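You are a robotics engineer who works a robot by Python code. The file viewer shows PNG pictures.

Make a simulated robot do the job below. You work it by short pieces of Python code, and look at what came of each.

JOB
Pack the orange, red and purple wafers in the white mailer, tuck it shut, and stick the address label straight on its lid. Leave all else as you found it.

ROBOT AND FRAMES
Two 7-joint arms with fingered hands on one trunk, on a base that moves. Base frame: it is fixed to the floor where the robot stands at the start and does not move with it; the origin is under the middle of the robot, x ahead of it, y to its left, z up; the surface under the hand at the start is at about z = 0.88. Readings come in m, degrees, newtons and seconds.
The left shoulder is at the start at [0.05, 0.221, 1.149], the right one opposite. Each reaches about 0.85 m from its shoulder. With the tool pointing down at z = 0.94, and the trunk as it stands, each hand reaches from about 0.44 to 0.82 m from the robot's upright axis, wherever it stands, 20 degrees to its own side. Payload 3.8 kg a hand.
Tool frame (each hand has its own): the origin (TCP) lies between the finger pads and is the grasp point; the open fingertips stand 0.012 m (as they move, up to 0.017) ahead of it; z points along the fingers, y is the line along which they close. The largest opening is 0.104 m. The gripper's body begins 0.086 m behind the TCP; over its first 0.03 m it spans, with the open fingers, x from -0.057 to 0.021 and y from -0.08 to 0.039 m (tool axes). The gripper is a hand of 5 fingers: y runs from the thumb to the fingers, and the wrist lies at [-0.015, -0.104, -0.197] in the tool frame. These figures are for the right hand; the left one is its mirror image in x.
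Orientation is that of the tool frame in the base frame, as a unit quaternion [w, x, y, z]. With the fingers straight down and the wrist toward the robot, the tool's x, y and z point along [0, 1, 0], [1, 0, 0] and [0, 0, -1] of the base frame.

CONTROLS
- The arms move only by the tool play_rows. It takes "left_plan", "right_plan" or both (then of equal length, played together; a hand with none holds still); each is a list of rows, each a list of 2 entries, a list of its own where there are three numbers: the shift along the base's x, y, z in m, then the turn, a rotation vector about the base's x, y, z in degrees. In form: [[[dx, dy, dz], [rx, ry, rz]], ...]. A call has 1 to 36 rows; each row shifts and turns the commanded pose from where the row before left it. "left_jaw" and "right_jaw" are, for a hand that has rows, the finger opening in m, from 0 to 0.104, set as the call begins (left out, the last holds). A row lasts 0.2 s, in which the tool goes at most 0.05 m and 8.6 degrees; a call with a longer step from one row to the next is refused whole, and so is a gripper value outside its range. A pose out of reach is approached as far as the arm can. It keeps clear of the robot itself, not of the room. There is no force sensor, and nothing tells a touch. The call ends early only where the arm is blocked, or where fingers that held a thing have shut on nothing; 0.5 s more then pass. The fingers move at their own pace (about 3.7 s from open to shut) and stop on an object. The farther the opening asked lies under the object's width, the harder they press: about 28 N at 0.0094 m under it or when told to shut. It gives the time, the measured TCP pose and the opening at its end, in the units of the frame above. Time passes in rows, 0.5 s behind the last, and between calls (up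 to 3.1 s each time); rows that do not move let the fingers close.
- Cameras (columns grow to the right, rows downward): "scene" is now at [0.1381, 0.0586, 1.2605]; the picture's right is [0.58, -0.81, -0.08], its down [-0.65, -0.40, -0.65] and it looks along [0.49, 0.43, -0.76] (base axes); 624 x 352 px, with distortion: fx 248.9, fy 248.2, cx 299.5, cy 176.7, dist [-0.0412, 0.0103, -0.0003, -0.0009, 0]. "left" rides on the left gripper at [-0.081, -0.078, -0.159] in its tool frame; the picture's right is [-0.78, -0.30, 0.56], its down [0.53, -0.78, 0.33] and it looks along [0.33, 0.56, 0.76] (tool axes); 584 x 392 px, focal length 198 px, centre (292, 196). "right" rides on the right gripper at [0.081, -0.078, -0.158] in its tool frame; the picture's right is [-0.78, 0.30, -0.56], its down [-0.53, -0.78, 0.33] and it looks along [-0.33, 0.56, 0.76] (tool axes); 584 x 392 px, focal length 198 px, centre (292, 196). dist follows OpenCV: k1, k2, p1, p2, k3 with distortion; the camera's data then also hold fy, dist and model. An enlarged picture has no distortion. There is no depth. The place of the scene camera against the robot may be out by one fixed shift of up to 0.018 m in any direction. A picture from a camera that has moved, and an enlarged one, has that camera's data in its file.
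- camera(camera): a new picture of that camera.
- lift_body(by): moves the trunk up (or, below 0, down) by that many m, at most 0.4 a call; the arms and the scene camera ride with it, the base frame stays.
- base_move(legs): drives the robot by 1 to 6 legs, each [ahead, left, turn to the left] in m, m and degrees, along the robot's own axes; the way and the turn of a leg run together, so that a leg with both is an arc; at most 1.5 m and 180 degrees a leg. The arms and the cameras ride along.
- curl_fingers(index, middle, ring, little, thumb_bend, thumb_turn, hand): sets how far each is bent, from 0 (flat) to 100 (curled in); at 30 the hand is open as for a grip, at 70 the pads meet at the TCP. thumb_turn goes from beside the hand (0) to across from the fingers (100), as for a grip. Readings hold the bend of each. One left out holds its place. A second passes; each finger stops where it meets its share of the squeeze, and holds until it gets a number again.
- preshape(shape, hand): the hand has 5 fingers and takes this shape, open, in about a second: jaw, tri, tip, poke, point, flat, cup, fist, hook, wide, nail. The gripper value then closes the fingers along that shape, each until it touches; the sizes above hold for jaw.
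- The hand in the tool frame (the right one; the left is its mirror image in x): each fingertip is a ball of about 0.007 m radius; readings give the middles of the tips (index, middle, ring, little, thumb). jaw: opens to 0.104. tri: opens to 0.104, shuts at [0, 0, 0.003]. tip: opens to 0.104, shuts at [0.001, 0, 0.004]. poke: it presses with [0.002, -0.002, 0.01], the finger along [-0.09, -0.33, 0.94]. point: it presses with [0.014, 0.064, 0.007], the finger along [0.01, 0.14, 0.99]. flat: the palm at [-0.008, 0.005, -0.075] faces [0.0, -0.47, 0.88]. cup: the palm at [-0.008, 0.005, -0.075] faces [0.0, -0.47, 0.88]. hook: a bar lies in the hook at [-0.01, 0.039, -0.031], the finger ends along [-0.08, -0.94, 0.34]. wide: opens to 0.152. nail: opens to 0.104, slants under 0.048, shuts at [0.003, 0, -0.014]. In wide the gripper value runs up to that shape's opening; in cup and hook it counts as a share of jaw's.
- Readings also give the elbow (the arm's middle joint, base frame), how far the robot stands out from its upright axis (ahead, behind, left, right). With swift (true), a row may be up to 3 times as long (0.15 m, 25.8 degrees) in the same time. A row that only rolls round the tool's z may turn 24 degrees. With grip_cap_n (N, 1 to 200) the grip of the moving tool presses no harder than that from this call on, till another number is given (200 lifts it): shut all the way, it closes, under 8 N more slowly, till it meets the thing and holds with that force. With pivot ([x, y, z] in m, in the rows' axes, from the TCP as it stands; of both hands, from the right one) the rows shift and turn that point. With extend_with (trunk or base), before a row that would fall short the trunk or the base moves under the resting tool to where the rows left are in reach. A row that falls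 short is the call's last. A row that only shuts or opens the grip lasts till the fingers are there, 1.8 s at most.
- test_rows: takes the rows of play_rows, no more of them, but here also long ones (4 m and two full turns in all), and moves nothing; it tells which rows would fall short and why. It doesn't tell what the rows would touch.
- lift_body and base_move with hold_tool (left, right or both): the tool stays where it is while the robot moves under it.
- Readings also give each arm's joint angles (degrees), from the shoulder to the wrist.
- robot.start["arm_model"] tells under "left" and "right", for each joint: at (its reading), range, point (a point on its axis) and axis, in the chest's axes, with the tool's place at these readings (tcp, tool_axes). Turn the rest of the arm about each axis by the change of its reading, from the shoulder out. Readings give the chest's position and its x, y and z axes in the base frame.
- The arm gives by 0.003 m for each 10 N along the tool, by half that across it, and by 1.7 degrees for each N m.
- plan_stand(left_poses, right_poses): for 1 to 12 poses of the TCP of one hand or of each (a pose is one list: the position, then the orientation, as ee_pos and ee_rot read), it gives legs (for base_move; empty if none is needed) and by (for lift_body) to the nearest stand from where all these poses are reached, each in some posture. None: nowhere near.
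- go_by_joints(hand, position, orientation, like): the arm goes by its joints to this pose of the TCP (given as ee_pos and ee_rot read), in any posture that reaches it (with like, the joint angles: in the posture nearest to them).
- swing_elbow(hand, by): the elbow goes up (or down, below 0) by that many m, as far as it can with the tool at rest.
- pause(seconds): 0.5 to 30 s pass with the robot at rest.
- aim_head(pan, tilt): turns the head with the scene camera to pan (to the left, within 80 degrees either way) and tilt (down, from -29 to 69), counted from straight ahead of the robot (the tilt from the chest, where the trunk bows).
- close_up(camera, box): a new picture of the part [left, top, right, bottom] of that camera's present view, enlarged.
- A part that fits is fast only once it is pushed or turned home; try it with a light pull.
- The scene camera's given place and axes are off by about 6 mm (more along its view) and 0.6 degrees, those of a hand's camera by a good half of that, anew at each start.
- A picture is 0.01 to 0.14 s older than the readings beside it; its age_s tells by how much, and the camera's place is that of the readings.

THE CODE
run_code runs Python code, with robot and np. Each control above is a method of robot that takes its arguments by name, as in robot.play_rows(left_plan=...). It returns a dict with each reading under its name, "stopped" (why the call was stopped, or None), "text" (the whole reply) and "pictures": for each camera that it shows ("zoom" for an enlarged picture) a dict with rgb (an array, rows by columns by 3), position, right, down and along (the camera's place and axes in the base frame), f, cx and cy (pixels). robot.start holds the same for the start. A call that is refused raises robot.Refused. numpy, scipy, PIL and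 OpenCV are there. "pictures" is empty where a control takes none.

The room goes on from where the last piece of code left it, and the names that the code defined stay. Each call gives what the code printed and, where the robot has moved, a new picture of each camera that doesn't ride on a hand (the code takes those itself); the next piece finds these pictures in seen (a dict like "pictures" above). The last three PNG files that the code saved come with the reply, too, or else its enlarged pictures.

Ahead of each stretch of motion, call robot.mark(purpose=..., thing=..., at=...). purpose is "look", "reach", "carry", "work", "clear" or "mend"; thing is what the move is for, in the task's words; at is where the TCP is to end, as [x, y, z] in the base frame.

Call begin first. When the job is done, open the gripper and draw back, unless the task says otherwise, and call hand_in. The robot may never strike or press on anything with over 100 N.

Request:
begin()

```text
The code runs in /workdir/runs/start0.
time: 0.0
left_ee_pos: [0.4292, 0.4093, 1.1134]
left_ee_rot: [0.0, 0.707, 0.707, 0.0]
left_width: 0.1036
left_shape: jaw
left_bend: [30.0, 30.0, 30.0, 30.0, 30.0, 97.0]
left_fingertips: [[-0.0057, 0.0575, 0.0035], [0.0111, 0.0591, 0.0038], [0.0286, 0.0596, -0.0006], [0.0428, 0.0573, -0.0189], [-0.0001, -0.0598, 0.0018]]
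left_joint angles: [33.2, 65.6, 19.2, 116.4, 70.8, -105.6, 17.1]
left_elbow: [0.1243, 0.4899, 1.06]
right_ee_pos: [0.3604, 0.0555, 1.1757]
right_ee_rot: [-0.001, 0.707, 0.707, 0.0]
right_width: 0.1035
right_shape: jaw
right_bend: [30.0, 30.0, 30.0, 30.0, 30.0, 97.0]
right_fingertips: [[0.0061, 0.058, 0.0033], [-0.0111, 0.0592, 0.0032], [-0.0282, 0.0592, -0.0009], [-0.0433, 0.0573, -0.0189], [-0.0003, -0.0592, 0.0021]]
right_joint angles: [116.8, 13.0, -64.9, 111.0, 79.6, -115.2, 91.8]
right_elbow: [0.3196, -0.2596, 1.2571]
trunk travel left (down, up): [-0.226, 0.23]
robot x, y, heading: [0.0007, 0.0, -0.2]
stands out: [0.506, 0.316, 0.563, 0.326]
chest position: [0.0106, 0.0003, 1.1537]
chest axes: [[0.9902, 0.0, -0.1393], [0.0, 1.0, -0.0001], [0.1393, 0.0001, 0.9902]]
head pan, tilt: [35.7, 43.1]
at 0 s; pictures: scene
```

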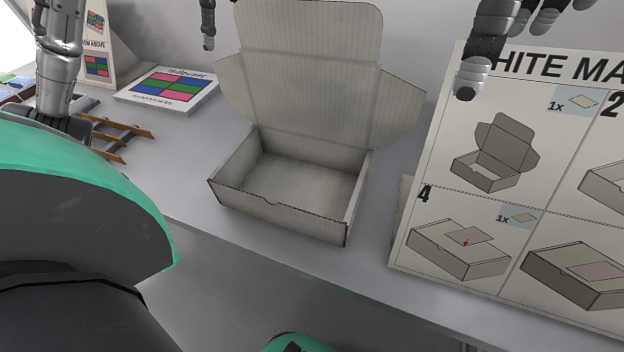

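```python
from PIL import Image
import cv2, json
print(robot.start.keys())
print(robot.start['arm_model'])
def save(p,name,scale=1):
    im=Image.fromarray(p['rgb'])
    if scale!=1: im=im.resize((int(im.width*scale),int(im.height*scale)),Image.LANCZOS)
    im.save(name)
P={}
for c in ['scene','left','right']:
    r=robot.camera(camera=c)
    p=r['pictures'][c]; P[c]=p
    print(c,{k:v for k,v in p.items() if k!='rgb'})
    save(p,c+'.png',2)
```

```text
dict_keys(['stopped', 'text', 'time', 'left_ee_pos', 'left_ee_rot', 'left_width', 'left_shape', 'left_bend', 'left_fingertips', 'left_joint angles', 'left_elbow', 'right_ee_pos', 'right_ee_rot', 'right_width', 'right_shape', 'right_bend', 'right_fingertips', 'right_joint angles', 'right_elbow', 'trunk travel left (down, up)', 'robot x, y, heading', 'stands out', 'chest position', 'chest axes', 'head pan, tilt', 'pictures', 'arm_model'])
{'left': {'at': [33.21, 65.6, 19.17, 116.37, 70.75, -105.61, 17.1], 'range': [[-66.0, 170.0], [-23.0, 147.0], [-147.0, 147.0], [2.0, 144.0], [-164.0, 164.0], [-115.0, 115.0], [-172.0, 172.0]], 'point': [[0.0397, 0.1519, 0.0002], [0.0397, 0.221, 0.0003], [0.0595, 0.3007, -0.03], [0.1243, 0.4909, -0.0779], [0.1869, 0.4871, 0.0113], [0.2896, 0.424, 0.1989], [0.3285, 0.424, 0.16]], 'axis': [[0.0, -1.0, -0.0001], [0.8365, -0.0001, 0.5479], [-0.2263, -0.9108, 0.3454], [0.746, -0.3901, -0.5398], [-0.4607, 0.2831, -0.8412], [-0.2082, -0.9558, -0.2076], [-0.707, 0.0003, 0.7072]], 'slides': [False, False, False, False, False, False, False], 'tcp': [0.4205, 0.4089, 0.0181], 'tool_axes': [[0.0002, 1.0, -0.0002], [0.9903, -0.0002, 0.139], [0.139, -0.0003, -0.9903]]}, 'right': {'at': [116.81, 12.96, -64.93, 110.97, 79.6, -115.17, 91.75], 'range': [[-66.0, 170.0], [-23.0, 147.0], [-147.0, 147.0], [2.0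, 144.0], [-164.0, 164.0], [-115.0, 115.0], [-172.0, 172.0]], 'point': [[0.0397, -0.1522, 0.0002], [0.0397, -0.2212, 0.0002], [0.1159, -0.2409, 0.0387], [0.2934, -0.2606, 0.1425], [0.2837, -0.1625, 0.1892], [0.2122, 0.0392, 0.2519], [0.2511, 0.0392, 0.2131]], 'axis': [[0.0, -1.0, -0.0001], [0.4512, 0.0001, -0.8924], [0.8697, -0.2242, 0.4397], [-0.4935, -0.4131, 0.7654], [-0.3206, 0.9044, 0.2814], [0.7061, 0.0302, 0.7074], [0.7077, 0.0005, -0.7065]], 'slides': [False, False, False, False, False, False, False], 'tcp': [0.3432, 0.0543, 0.0712], 'tool_axes': [[-0.0001, 1.0, 0.0006], [0.9901, 0.0001, 0.1401], [0.1401, 0.0006, -0.9901]]}}
scene {'position': array([0.1381, 0.0586, 1.2605]), 'right': array([ 0.5772, -0.8126, -0.0811]), 'down': array([-0.6515, -0.3983, -0.6457]), 'along': array([ 0.4924,  0.4255, -0.7593]), 'f': 248.9, 'cx': 299.5, 'cy': 176.7, 'fy': 248.2, 'dist': array([-0.0412,  0.0103, -0.0003, -0.0009,  0.    ]), 'model': 'radial', 'age_s': 0.026}
left {'position': array([0.3519, 0.3279, 1.2728]), 'right': array([-0.2968, -0.7763, -0.556 ]), 'down': array([-0.7765,  0.5351, -0.3327]), 'along': array([ 0.5558,  0.333 , -0.7616]), 'f': 198.0, 'cx': 292.0, 'cy': 196.0, 'age_s': 0.045}
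right {'position': array([0.2821, 0.1353, 1.3347]), 'right': array([ 0.2971, -0.7764,  0.5558]), 'down': array([-0.7768, -0.535 , -0.332 ]), 'along': array([ 0.5552, -0.3331, -0.7621]), 'f': 198.0, 'cx': 292.0, 'cy': 196.0, 'age_s': 0.016}
at 0 s; pictures: scene.png, left.png, right.png
```

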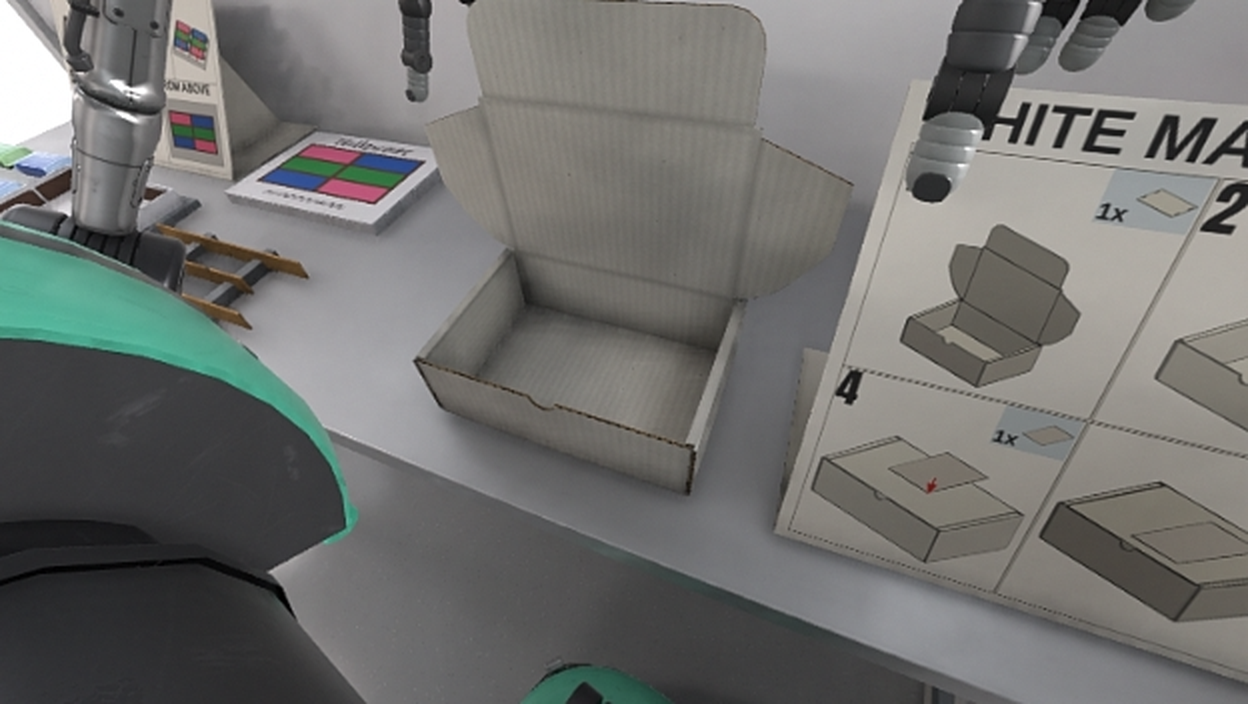

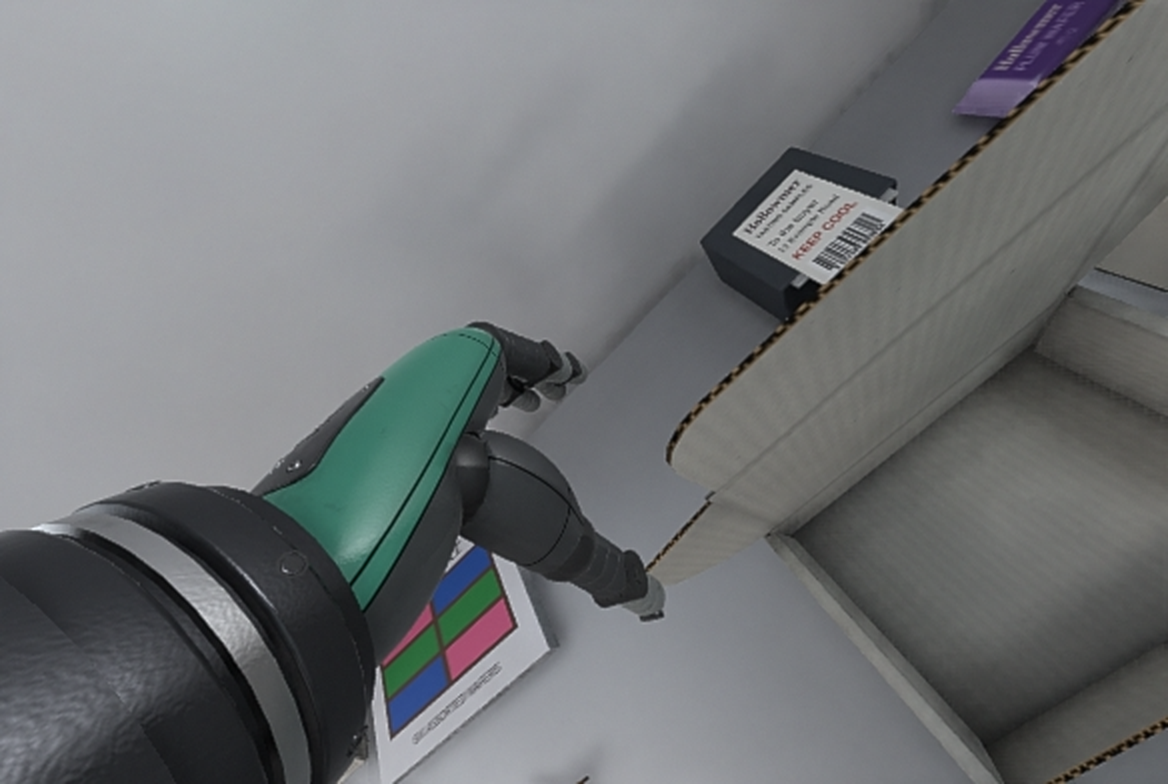

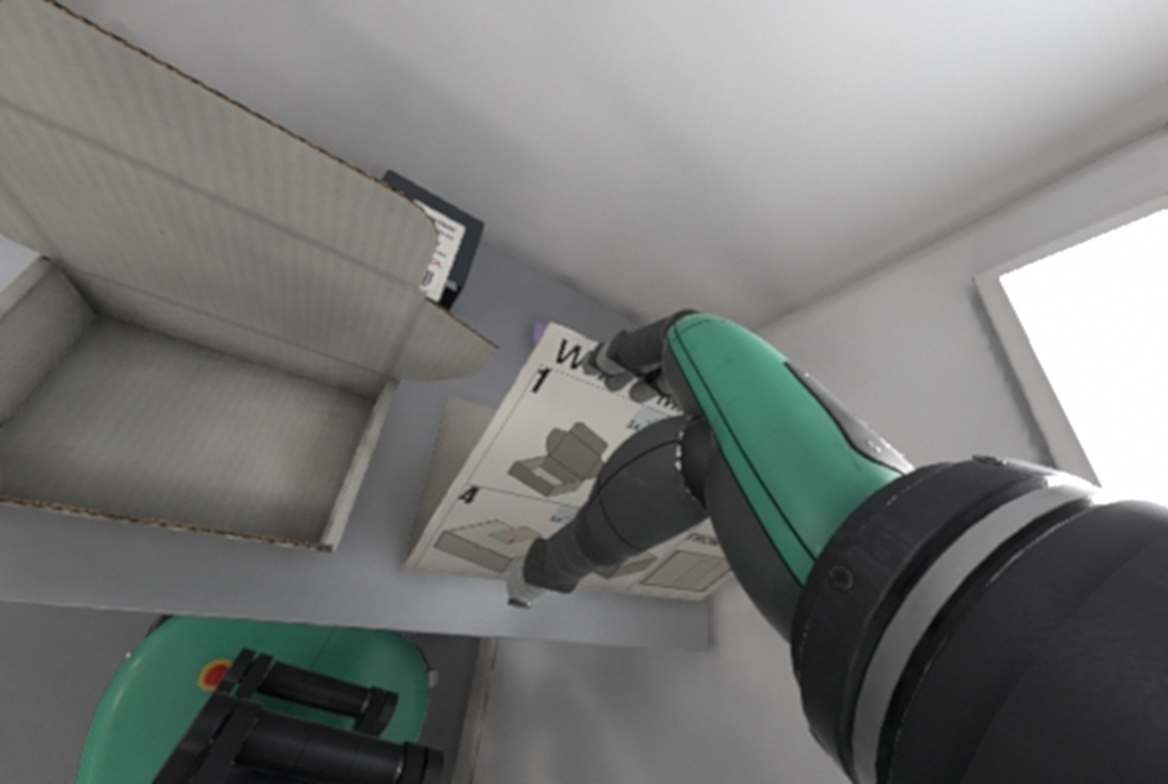

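```python
robot.mark(purpose="look", thing="instruction card and wafers", at=[0.3604,0.0555,1.1757])
r=robot.aim_head(pan=-20,tilt=38)
print(r['text'])
p=robot.camera(camera='scene')['pictures']['scene']; P['s2']=p
print({k:v for k,v in p.items() if k!='rgb'})
save(p,'s2.png',2)
```

```text
time: 1.6
left_ee_pos: [0.4292, 0.4093, 1.1134]
left_ee_rot: [0.0, 0.707, 0.707, 0.0]
left_width: 0.1036
left_shape: jaw
left_bend: [30.0, 30.0, 30.0, 30.0, 30.0, 97.0]
left_fingertips: [[-0.0057, 0.0575, 0.0035], [0.0111, 0.0591, 0.0038], [0.0286, 0.0596, -0.0006], [0.0428, 0.0573, -0.0189], [-0.0001, -0.0598, 0.0018]]
left_joint angles: [33.2, 65.6, 19.2, 116.4, 70.8, -105.6, 17.1]
left_elbow: [0.1243, 0.4899, 1.06]
right_ee_pos: [0.3604, 0.0555, 1.1757]
right_ee_rot: [-0.001, 0.707, 0.707, 0.0]
right_width: 0.1035
right_shape: jaw
right_bend: [30.0, 30.0, 30.0, 30.0, 30.0, 97.0]
right_fingertips: [[0.0061, 0.058, 0.0033], [-0.0111, 0.0592, 0.0032], [-0.0282, 0.0592, -0.0009], [-0.0433, 0.0573, -0.0189], [-0.0003, -0.0592, 0.0021]]
right_joint angles: [116.8, 13.0, -64.9, 111.0, 79.6, -115.2, 91.8]
right_elbow: [0.3196, -0.2596, 1.2571]
trunk travel left (down, up): [-0.226, 0.23]
robot x, y, heading: [0.0007, 0.0, -0.2]
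stands out: [0.506, 0.316, 0.563, 0.326]
chest position: [0.0106, 0.0003, 1.1537]
chest axes: [[0.9903, 0.0, -0.1393], [0.0, 1.0, -0.0001], [0.1393, 0.0001, 0.9903]]
head pan, tilt: [-20.1, 38.0]
{'position': array([ 0.1565, -0.036 ,  1.2671]), 'right': array([-0.34  , -0.9392,  0.0479]), 'down': array([-0.6821,  0.2112, -0.7001]), 'along': array([ 0.6474, -0.2707, -0.7124]), 'f': 248.9, 'cx': 299.5, 'cy': 176.7, 'fy': 248.2, 'dist': array([-0.0412,  0.0103, -0.0003, -0.0009,  0.    ]), 'model': 'radial', 'age_s': 0.037}
at 2 s; pictures: scene, s2.png
```

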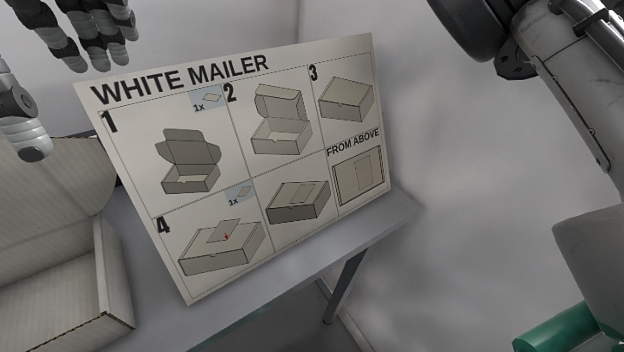

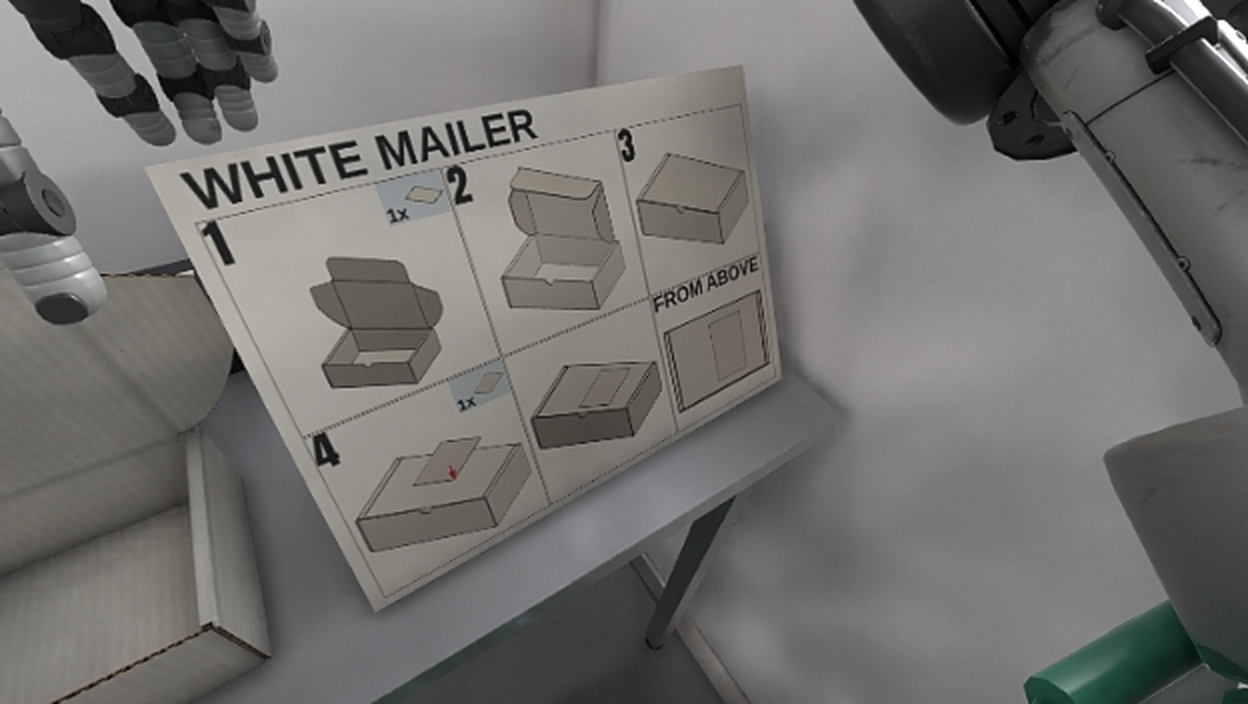

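```python
def zoom(cam,box,name=None):
    r=robot.close_up(camera=cam,box=box)
    p=r['pictures']['zoom']
    if name: 
        save(p,name+'.png'); P[name]=p
    return p
p=zoom('scene',[90,75,250,215],'z1'); print(p['rgb'].shape,{k:v for k,v in p.items() if k!='rgb'})
zoom('scene',[220,50,390,190],'z2')
zoom('scene',[160,125,400,305],'z3');
```

```text
(350, 624, 3) {'position': array([ 0.1565, -0.036 ,  1.2671]), 'right': array([-0.34  , -0.9392,  0.0479]), 'down': array([-0.6821,  0.2112, -0.7001]), 'along': array([ 0.6474, -0.2707, -0.7124]), 'f': 604.6, 'cx': 633.5, 'cy': 254.4, 'age_s': 0.037}
at 2 s; pictures: z1.png, z2.png, z3.png
```

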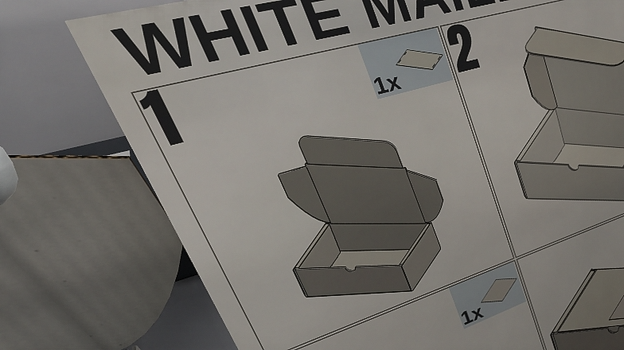

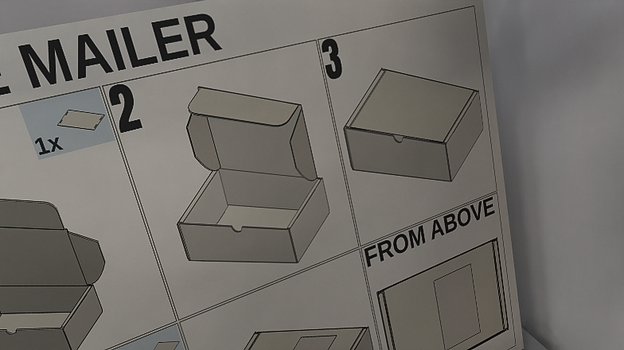

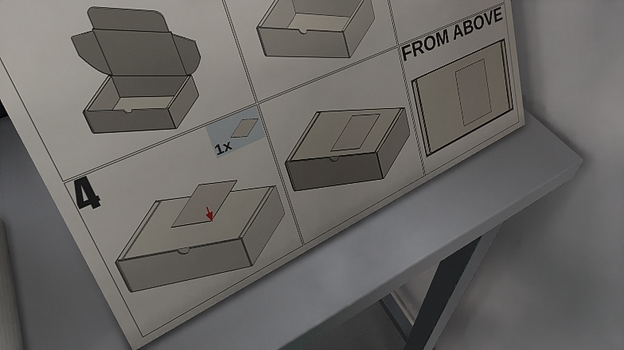

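```python
zoom('scene',[180,80,240,115],'z1')
zoom('scene',[240,75,330,160],'z2')
zoom('scene',[315,135,400,215],'z3');
```

```text
at 2 s; pictures: z1.png, z2.png, z3.png
```

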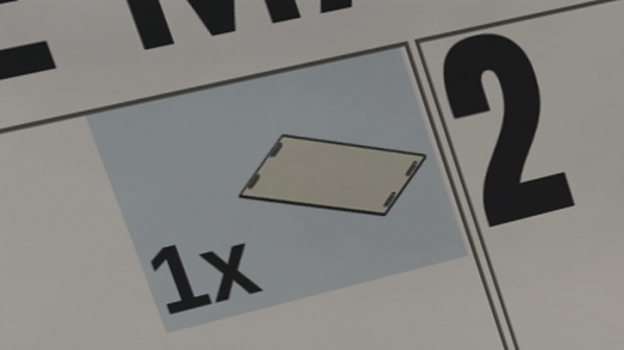

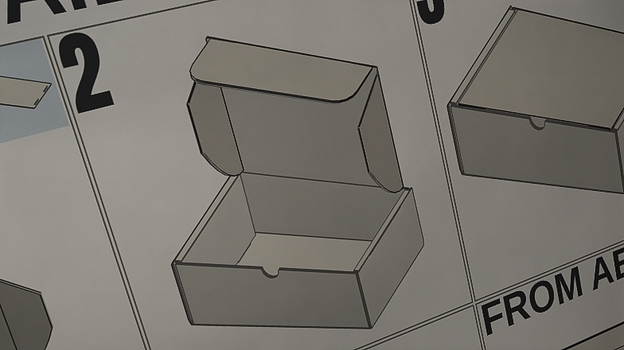

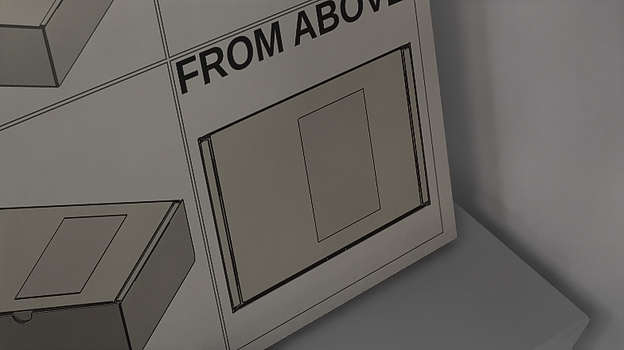

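```python
r=robot.aim_head(pan=62,tilt=25)
p=robot.camera(camera='scene')['pictures']['scene']; P['s3']=p
print({k:v for k,v in p.items() if k!='rgb'})
save(p,'s3.png',2)
```

```text
{'position': array([0.1149, 0.1007, 1.298 ]), 'right': array([ 0.8751, -0.4681, -0.123 ]), 'down': array([-0.3225, -0.3744, -0.8694]), 'along': array([ 0.3609,  0.8005, -0.4786]), 'f': 248.9, 'cx': 299.5, 'cy': 176.7, 'fy': 248.2, 'dist': array([-0.0412,  0.0103, -0.0003, -0.0009,  0.    ]), 'model': 'radial', 'age_s': 0.047}
at 4 s; pictures: scene, s3.png
```

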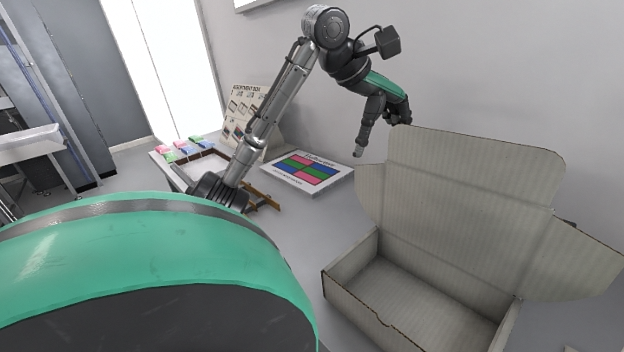

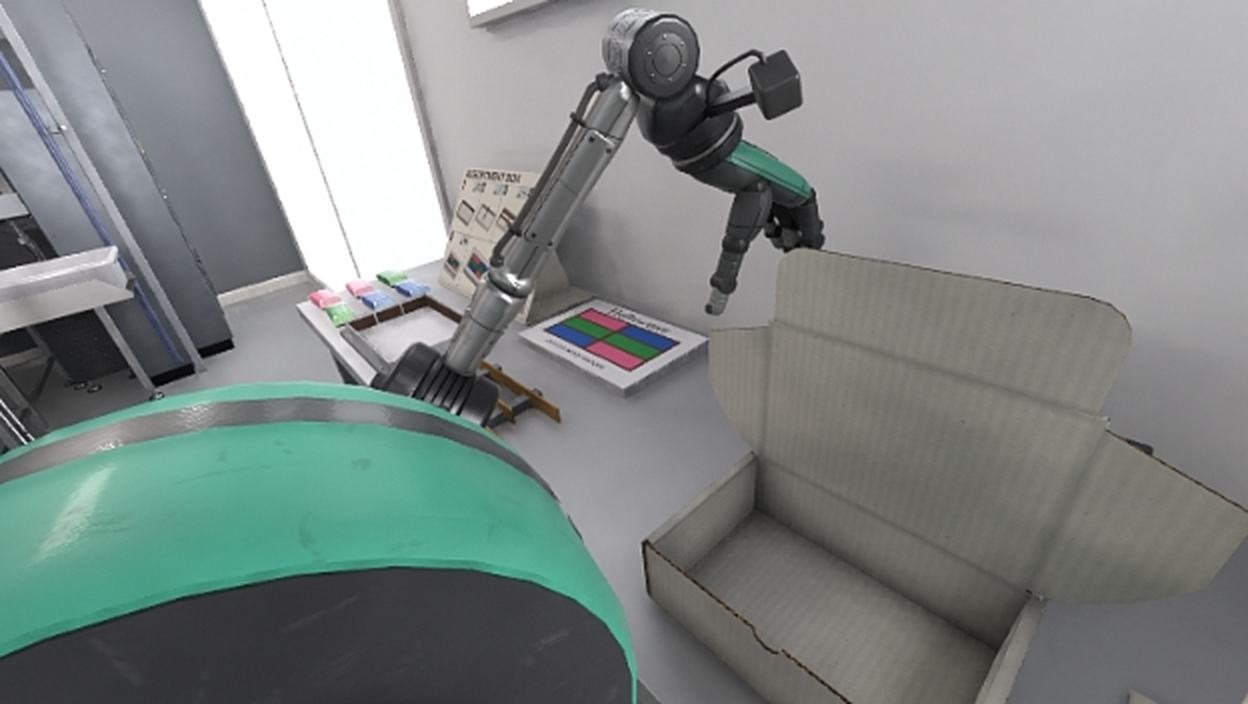

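```python
from scipy.spatial.transform import Rotation as Rot
np.set_printoptions(precision=4,suppress=True,linewidth=160)
def ray(p,u,v):
    fy=p.get('fy',p['f'])
    if 'dist' in p and p['dist'] is not None:
        K=np.array([[p['f'],0,p['cx']],[0,fy,p['cy']],[0,0,1]])
        xy=cv2.undistortPoints(np.array([[[u,v]]],float),K,np.array(p['dist'],float))[0,0]
    else: xy=[(u-p['cx'])/p['f'],(v-p['cy'])/fy]
    d=np.array(p['along'])+xy[0]*np.array(p['right'])+xy[1]*np.array(p['down'])
    return np.array(p['position']),d/np.linalg.norm(d)
def onz(p,u,v,z):
    o,d=ray(p,u,v); return o+d*(z-o[2])/d[2]
def tri(*obs):
    A=np.zeros((3,3));b=np.zeros(3);R=[]
    for p,u,v in obs:
        o,d=ray(p,u,v);M=np.eye(3)-np.outer(d,d);A+=M;b+=M@o;R.append((o,M))
    x=np.linalg.solve(A,b)
    return x,np.array([np.linalg.norm(M@(x-o)) for o,M in R])
def proj(p,X):
    X=np.atleast_2d(X)-np.array(p['position'])
    z=X@np.array(p['along']);x=X@np.array(p['right'])/z;y=X@np.array(p['down'])/z
    if 'dist' in p and p['dist'] is not None:
        k1,k2,p1,p2,k3=p['dist'];r2=x*x+y*y;f=1+k1*r2+k2*r2*r2
        x,y=x*f+2*p1*x*y+p2*(r2+2*x*x),y*f+p1*(r2+2*y*y)+2*p2*x*y
    return np.c_[x*p['f']+p['cx'],y*p.get('fy',p['f'])+p['cy']]
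S,L,R_,S2,S3=P['scene'],P['left'],P['right'],P['s2'],P['s3']
h=lambda p,u,v:(p,u/2,v/2)
print('FL top',tri(h(S,416,359),h(S3,644,542)))
print('FR top',tri(h(S,695,448),h(S2,210,627),h(R_,332,549)))
print('FR bot',tri(h(S,689,492),h(S2,270,657)))
print('FL bot',tri(h(S,441,407),h(S3,649,594)))
print('BL top',tri(h(S,512,251),h(S3,753,453),h(R_,45,257),h(L,770,536)))
print('BR top',tri(h(S,742,301),h(S3,1040,597),h(R_,394,379),h(S2,194,428),h(L,1078,287)))
print('lid L',tri(h(S,481,99),h(S3,774,322),h(L,712,495)))
print('lid R',tri(h(S,758,127),h(S3,1107,425),h(R_,424,293)))
print('ear R tip',tri(h(S,853,183),h(R_,497,347)))
print('ear L tip',tri(h(S,426,124),h(S3,710,332)))
print('card TL',tri(h(S,912,82),h(S2,146,167),h(R_,551,323)))
print('card BL',tri(h(S,775,532),h(S2,376,611),h(R_,404,567)))
print('card BR',tri(h(S2,782,378),h(R_,704,600)))
print('disp',tri(h(L,791,148),h(R_,484,222)),tri(h(L,701,243),h(R_,388,171)))
print('purple',onz(L,953/2,111/2,0.885))
print('table edge',onz(S,330/2,428/2,0.88),onz(S,1040/2,690/2,0.88),onz(S2,842/2,412/2,0.88))
print('wall',onz(L,640/2,325/2,0.88),onz(L,880/2,75/2,0.88))
```

```text
FL top (array([0.2504, 0.3604, 0.9514]), array([0.0017, 0.0017]))
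FR top (array([0.2976, 0.1217, 0.9644]), array([0.0013, 0.0016, 0.0024]))
FR bot (array([0.2996, 0.1232, 0.8889]), array([0.0002, 0.0002]))
FL bot (array([0.2479, 0.3578, 0.8848]), array([0.0014, 0.0014]))
BL top (array([0.3885, 0.3725, 0.9677]), array([0.0028, 0.005 , 0.0022, 0.0014]))
BR top (array([0.4402, 0.1553, 0.9661]), array([0.0014, 0.0045, 0.0008, 0.0045, 0.0017]))
lid L (array([0.3921, 0.3631, 1.1114]), array([0.0007, 0.0013, 0.0006]))
lid R (array([0.4389, 0.1648, 1.1083]), array([0.0024, 0.003 , 0.0012]))
ear R tip (array([0.4565, 0.104 , 1.08  ]), array([0.0008, 0.0008]))
ear L tip (array([0.3842, 0.4338, 1.08  ]), array([0.0025, 0.0025]))
card TL (array([0.4487, 0.0905, 1.1486]), array([0.0016, 0.0027, 0.0017]))
card BL (array([0.3092, 0.0544, 0.8868]), array([0.0023, 0.0021, 0.0036]))
card BR (array([ 0.421 , -0.3658,  0.8767]), array([0.004, 0.004]))
disp (array([0.6755, 0.1804, 0.9641]), array([0.0023, 0.0023])) (array([0.6519, 0.2894, 0.9587]), array([0.0012, 0.0012]))
purple [0.6604 0.0417 0.885 ]
table edge [0.1746 0.437  0.88  ] [ 0.3048 -0.1201  0.88  ] [ 0.356  -0.3915  0.88  ]
wall [0.6752 0.3944 0.88  ] [0.764  0.0365 0.88  ]
at 4 s; pictures: none, as the robot has not moved
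```

```python
robot.mark(purpose="reach", thing="wafers behind the card", at=[0.36,0.055,1.39])
r=robot.lift_body(by=0.22)
print(r['text'])
r=robot.aim_head(pan=8,tilt=42)
def snap(tag,cams=('scene','left','right'),scale=2):
    for c in cams:
        p=robot.camera(camera=c)['pictures'][c]; P[tag+c[0]]=p
        save(p,tag+c[0]+'.png',scale)
snap('a')
```

```text
time: 6.9
left_ee_pos: [0.429, 0.4088, 1.3325]
left_ee_rot: [-0.001, 0.706, 0.708, -0.003]
left_width: 0.1036
left_shape: jaw
left_bend: [30.0, 30.0, 30.0, 30.0, 30.0, 97.0]
left_fingertips: [[-0.0057, 0.0575, 0.0035], [0.0111, 0.0591, 0.0038], [0.0286, 0.0596, -0.0006], [0.0428, 0.0573, -0.0189], [-0.0001, -0.0598, 0.0018]]
left_joint angles: [34.2, 67.3, 5.0, 110.0, 69.4, -99.5, 16.7]
left_elbow: [0.0958, 0.4891, 1.3041]
right_ee_pos: [0.3609, 0.0547, 1.3938]
right_ee_rot: [-0.001, 0.707, 0.707, 0.0]
right_width: 0.1035
right_shape: jaw
right_bend: [30.0, 30.0, 30.0, 30.0, 30.0, 97.0]
right_fingertips: [[0.0061, 0.058, 0.0033], [-0.0111, 0.0592, 0.0032], [-0.0282, 0.0592, -0.0009], [-0.0433, 0.0573, -0.0189], [-0.0003, -0.0592, 0.0021]]
right_joint angles: [102.9, 12.4, -63.9, 106.9, 71.4, -115.2, 84.9]
right_elbow: [0.2923, -0.2593, 1.4544]
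trunk travel left (down, up): [-0.446, 0.01]
robot x, y, heading: [0.0007, 0.0, -0.2]
stands out: [0.506, 0.316, 0.564, 0.322]
chest position: [-0.0298, -0.0004, 1.3765]
chest axes: [[1.0, 0.0, -0.0008], [0.0, 1.0, -0.0002], [0.0008, 0.0002, 1.0]]
head pan, tilt: [62.1, 25.1]
at 9 s; pictures: scene, as.png, al.png, ar.png
```

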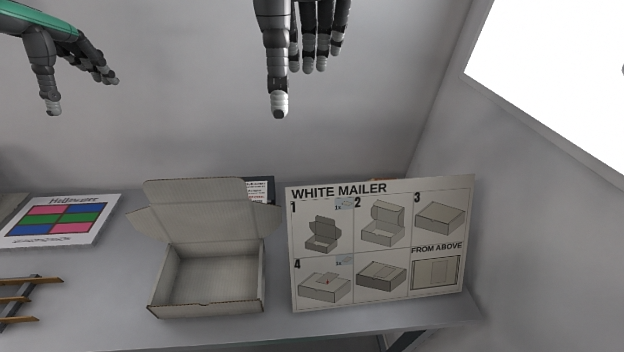

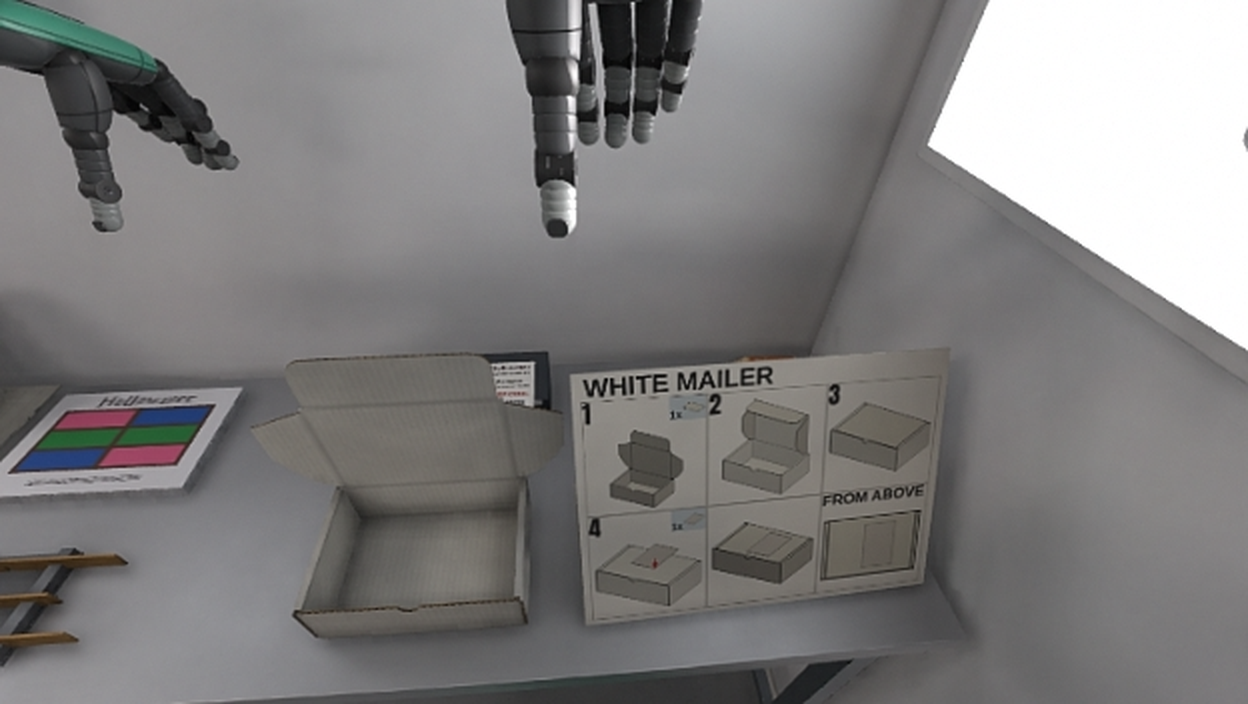

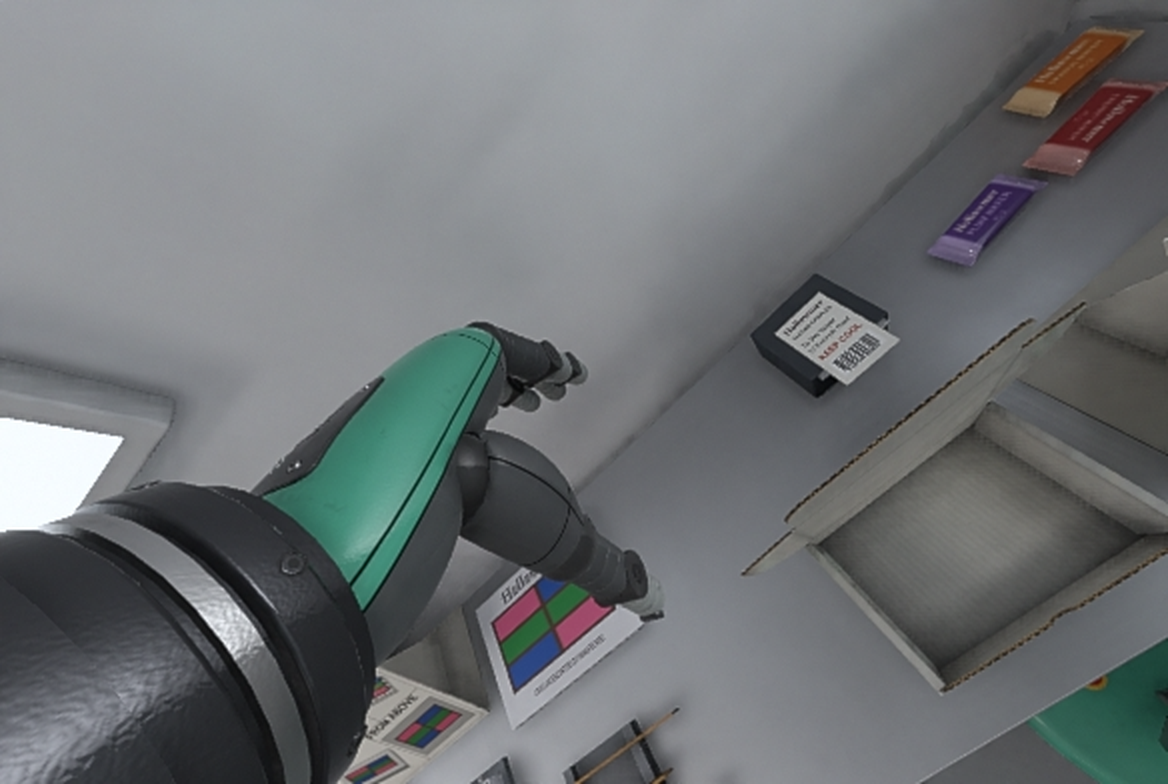

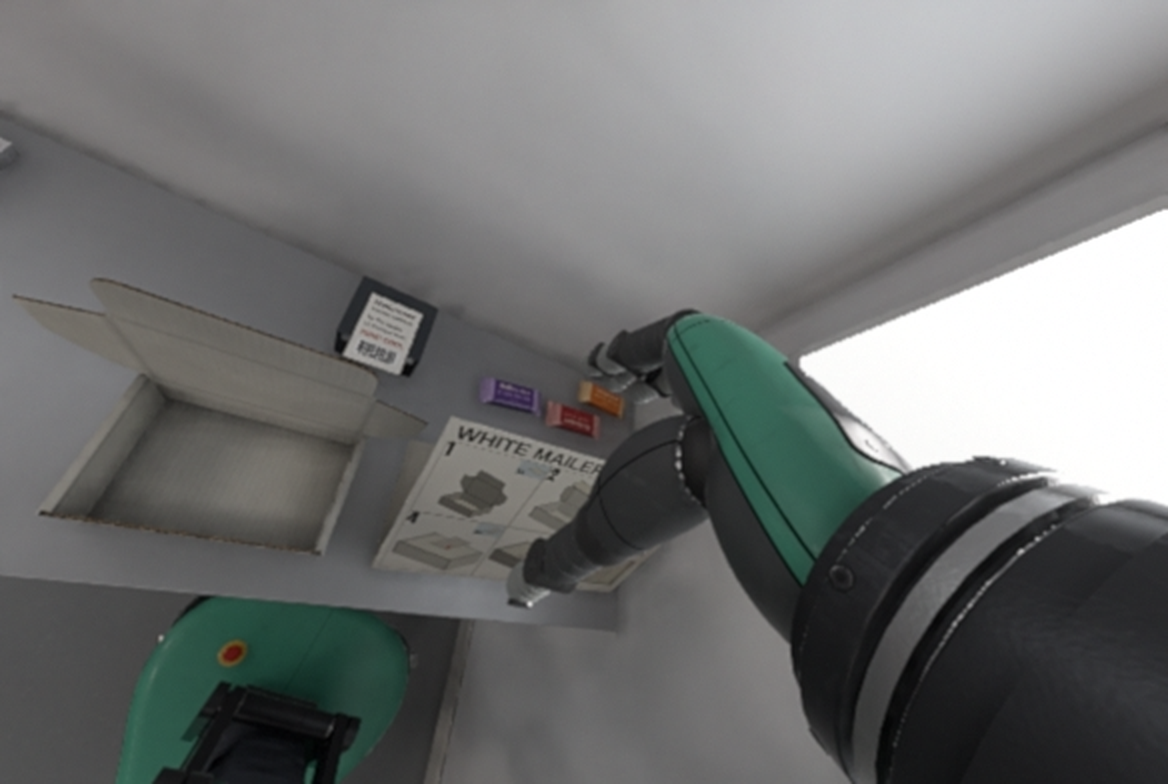

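```python
zoom('left',[440,0,584,140],'z1')
zoom('right',[230,170,325,230],'z2')
zoom('left',[365,128,460,205],'z3');
```

```text
at 9 s; pictures: z1.png, z2.png, z3.png
```

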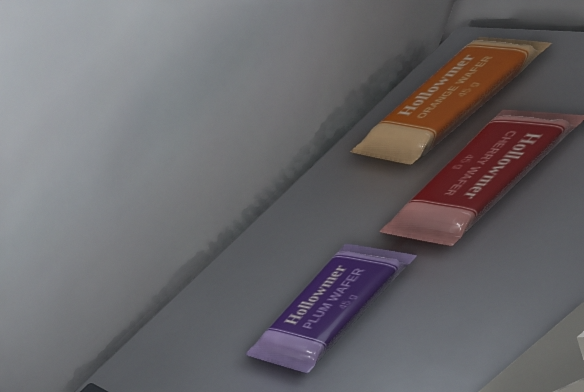

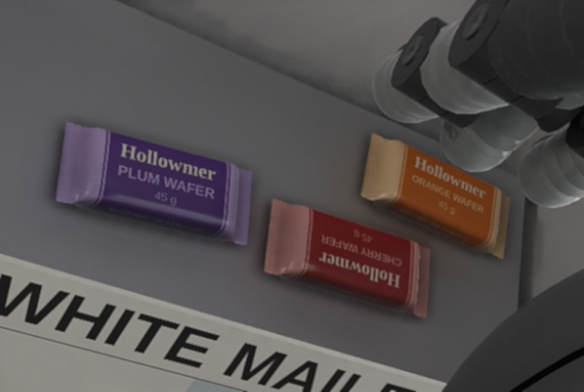

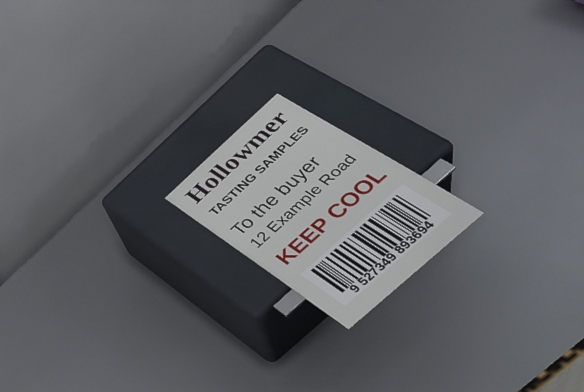

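```python
z1,z2,z3=P['z1'],P['z2'],P['z3']
P['wl'],P['wr'],P['ll']=z1,z2,z3
W={}
W['purple']=[tri((z1,247,355),(z2,66,122)),tri((z1,312,374),(z2,56,201)),tri((z1,417,255),(z2,247,245)),tri((z1,345,244),(z2,252,171))]
W['red']=[tri((z1,380,232),(z2,273,198)),tri((z1,453,246),(z2,264,272)),tri((z1,586,116),(z2,427,319)),tri((z1,502,110),(z2,431,248))]
W['orange']=[tri((z1,351,151),(z2,372,133)),tri((z1,411,165),(z2,361,196)),tri((z1,552,43),(z2,504,259)),tri((z1,474,40),(z2,510,197))]
for k,v in W.items():
    print(k)
    for x in v: print(x)
zoom('right',[160,132,225,195],'lr')
zoom('scene',[225,165,290,212],'ls')
zoom('left',[440,90,584,290],'lc');
```

```text
purple
(array([0.6458, 0.0575, 0.9137]), array([0.0034, 0.0034]))
(array([0.5972, 0.0405, 0.9156]), array([0.0038, 0.0038]))
(array([ 0.6435, -0.0769,  0.9106]), array([0.0027, 0.0027]))
(array([ 0.6914, -0.0599,  0.9097]), array([0.0032, 0.0032]))
red
(array([ 0.682 , -0.0798,  0.911 ]), array([0.0034, 0.0034]))
(array([ 0.6335, -0.0942,  0.9108]), array([0.0029, 0.0029]))
(array([ 0.6723, -0.2173,  0.9067]), array([0.0025, 0.0025]))
(array([ 0.7194, -0.2008,  0.9097]), array([0.0034, 0.0034]))
orange
(array([ 0.7716, -0.1273,  0.9114]), array([0.0028, 0.0028]))
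(array([ 0.7235, -0.1376,  0.9091]), array([0.0031, 0.0031]))
(array([ 0.7489, -0.2614,  0.9078]), array([0.0031, 0.0031]))
(array([ 0.8044, -0.2551,  0.9011]), array([0.0033, 0.0033]))
at 9 s; pictures: lr.png, ls.png, lc.png
```

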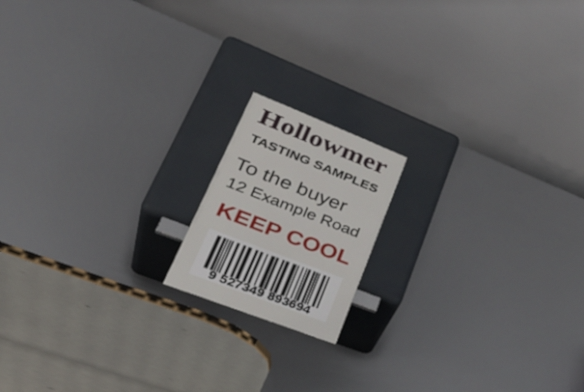

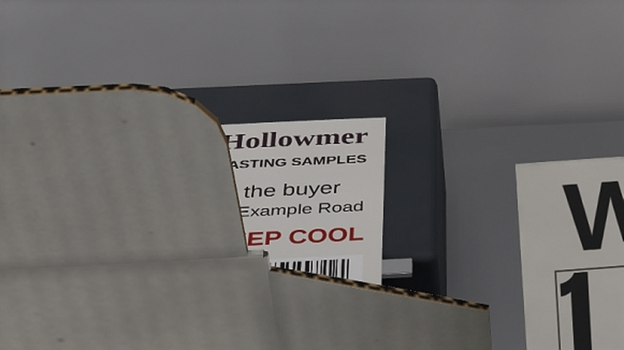

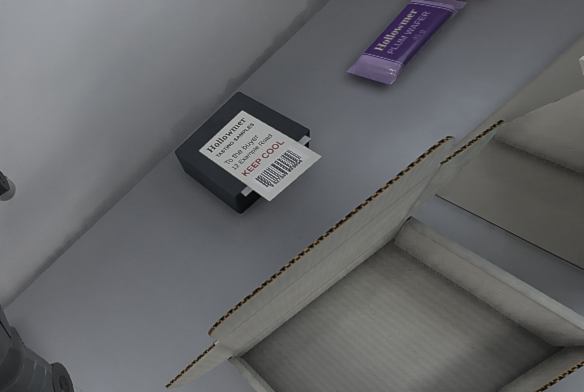

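```python
def zoom(cam,box,name=None,scale=2):
    r=robot.close_up(camera=cam,box=[float(b) for b in box])
    p=r['pictures']['zoom']; p['cam']=cam
    if name: 
        save(p,name+'.png',scale); P[name]=p
    return p
zoom('scene',[115,168,300,325],'ms')
zoom('left',[360,140,584,355],'ml')
zoom('right',[0,130,225,290],'mr');
```

```text
at 9 s; pictures: ms.png, ml.png, mr.png
```

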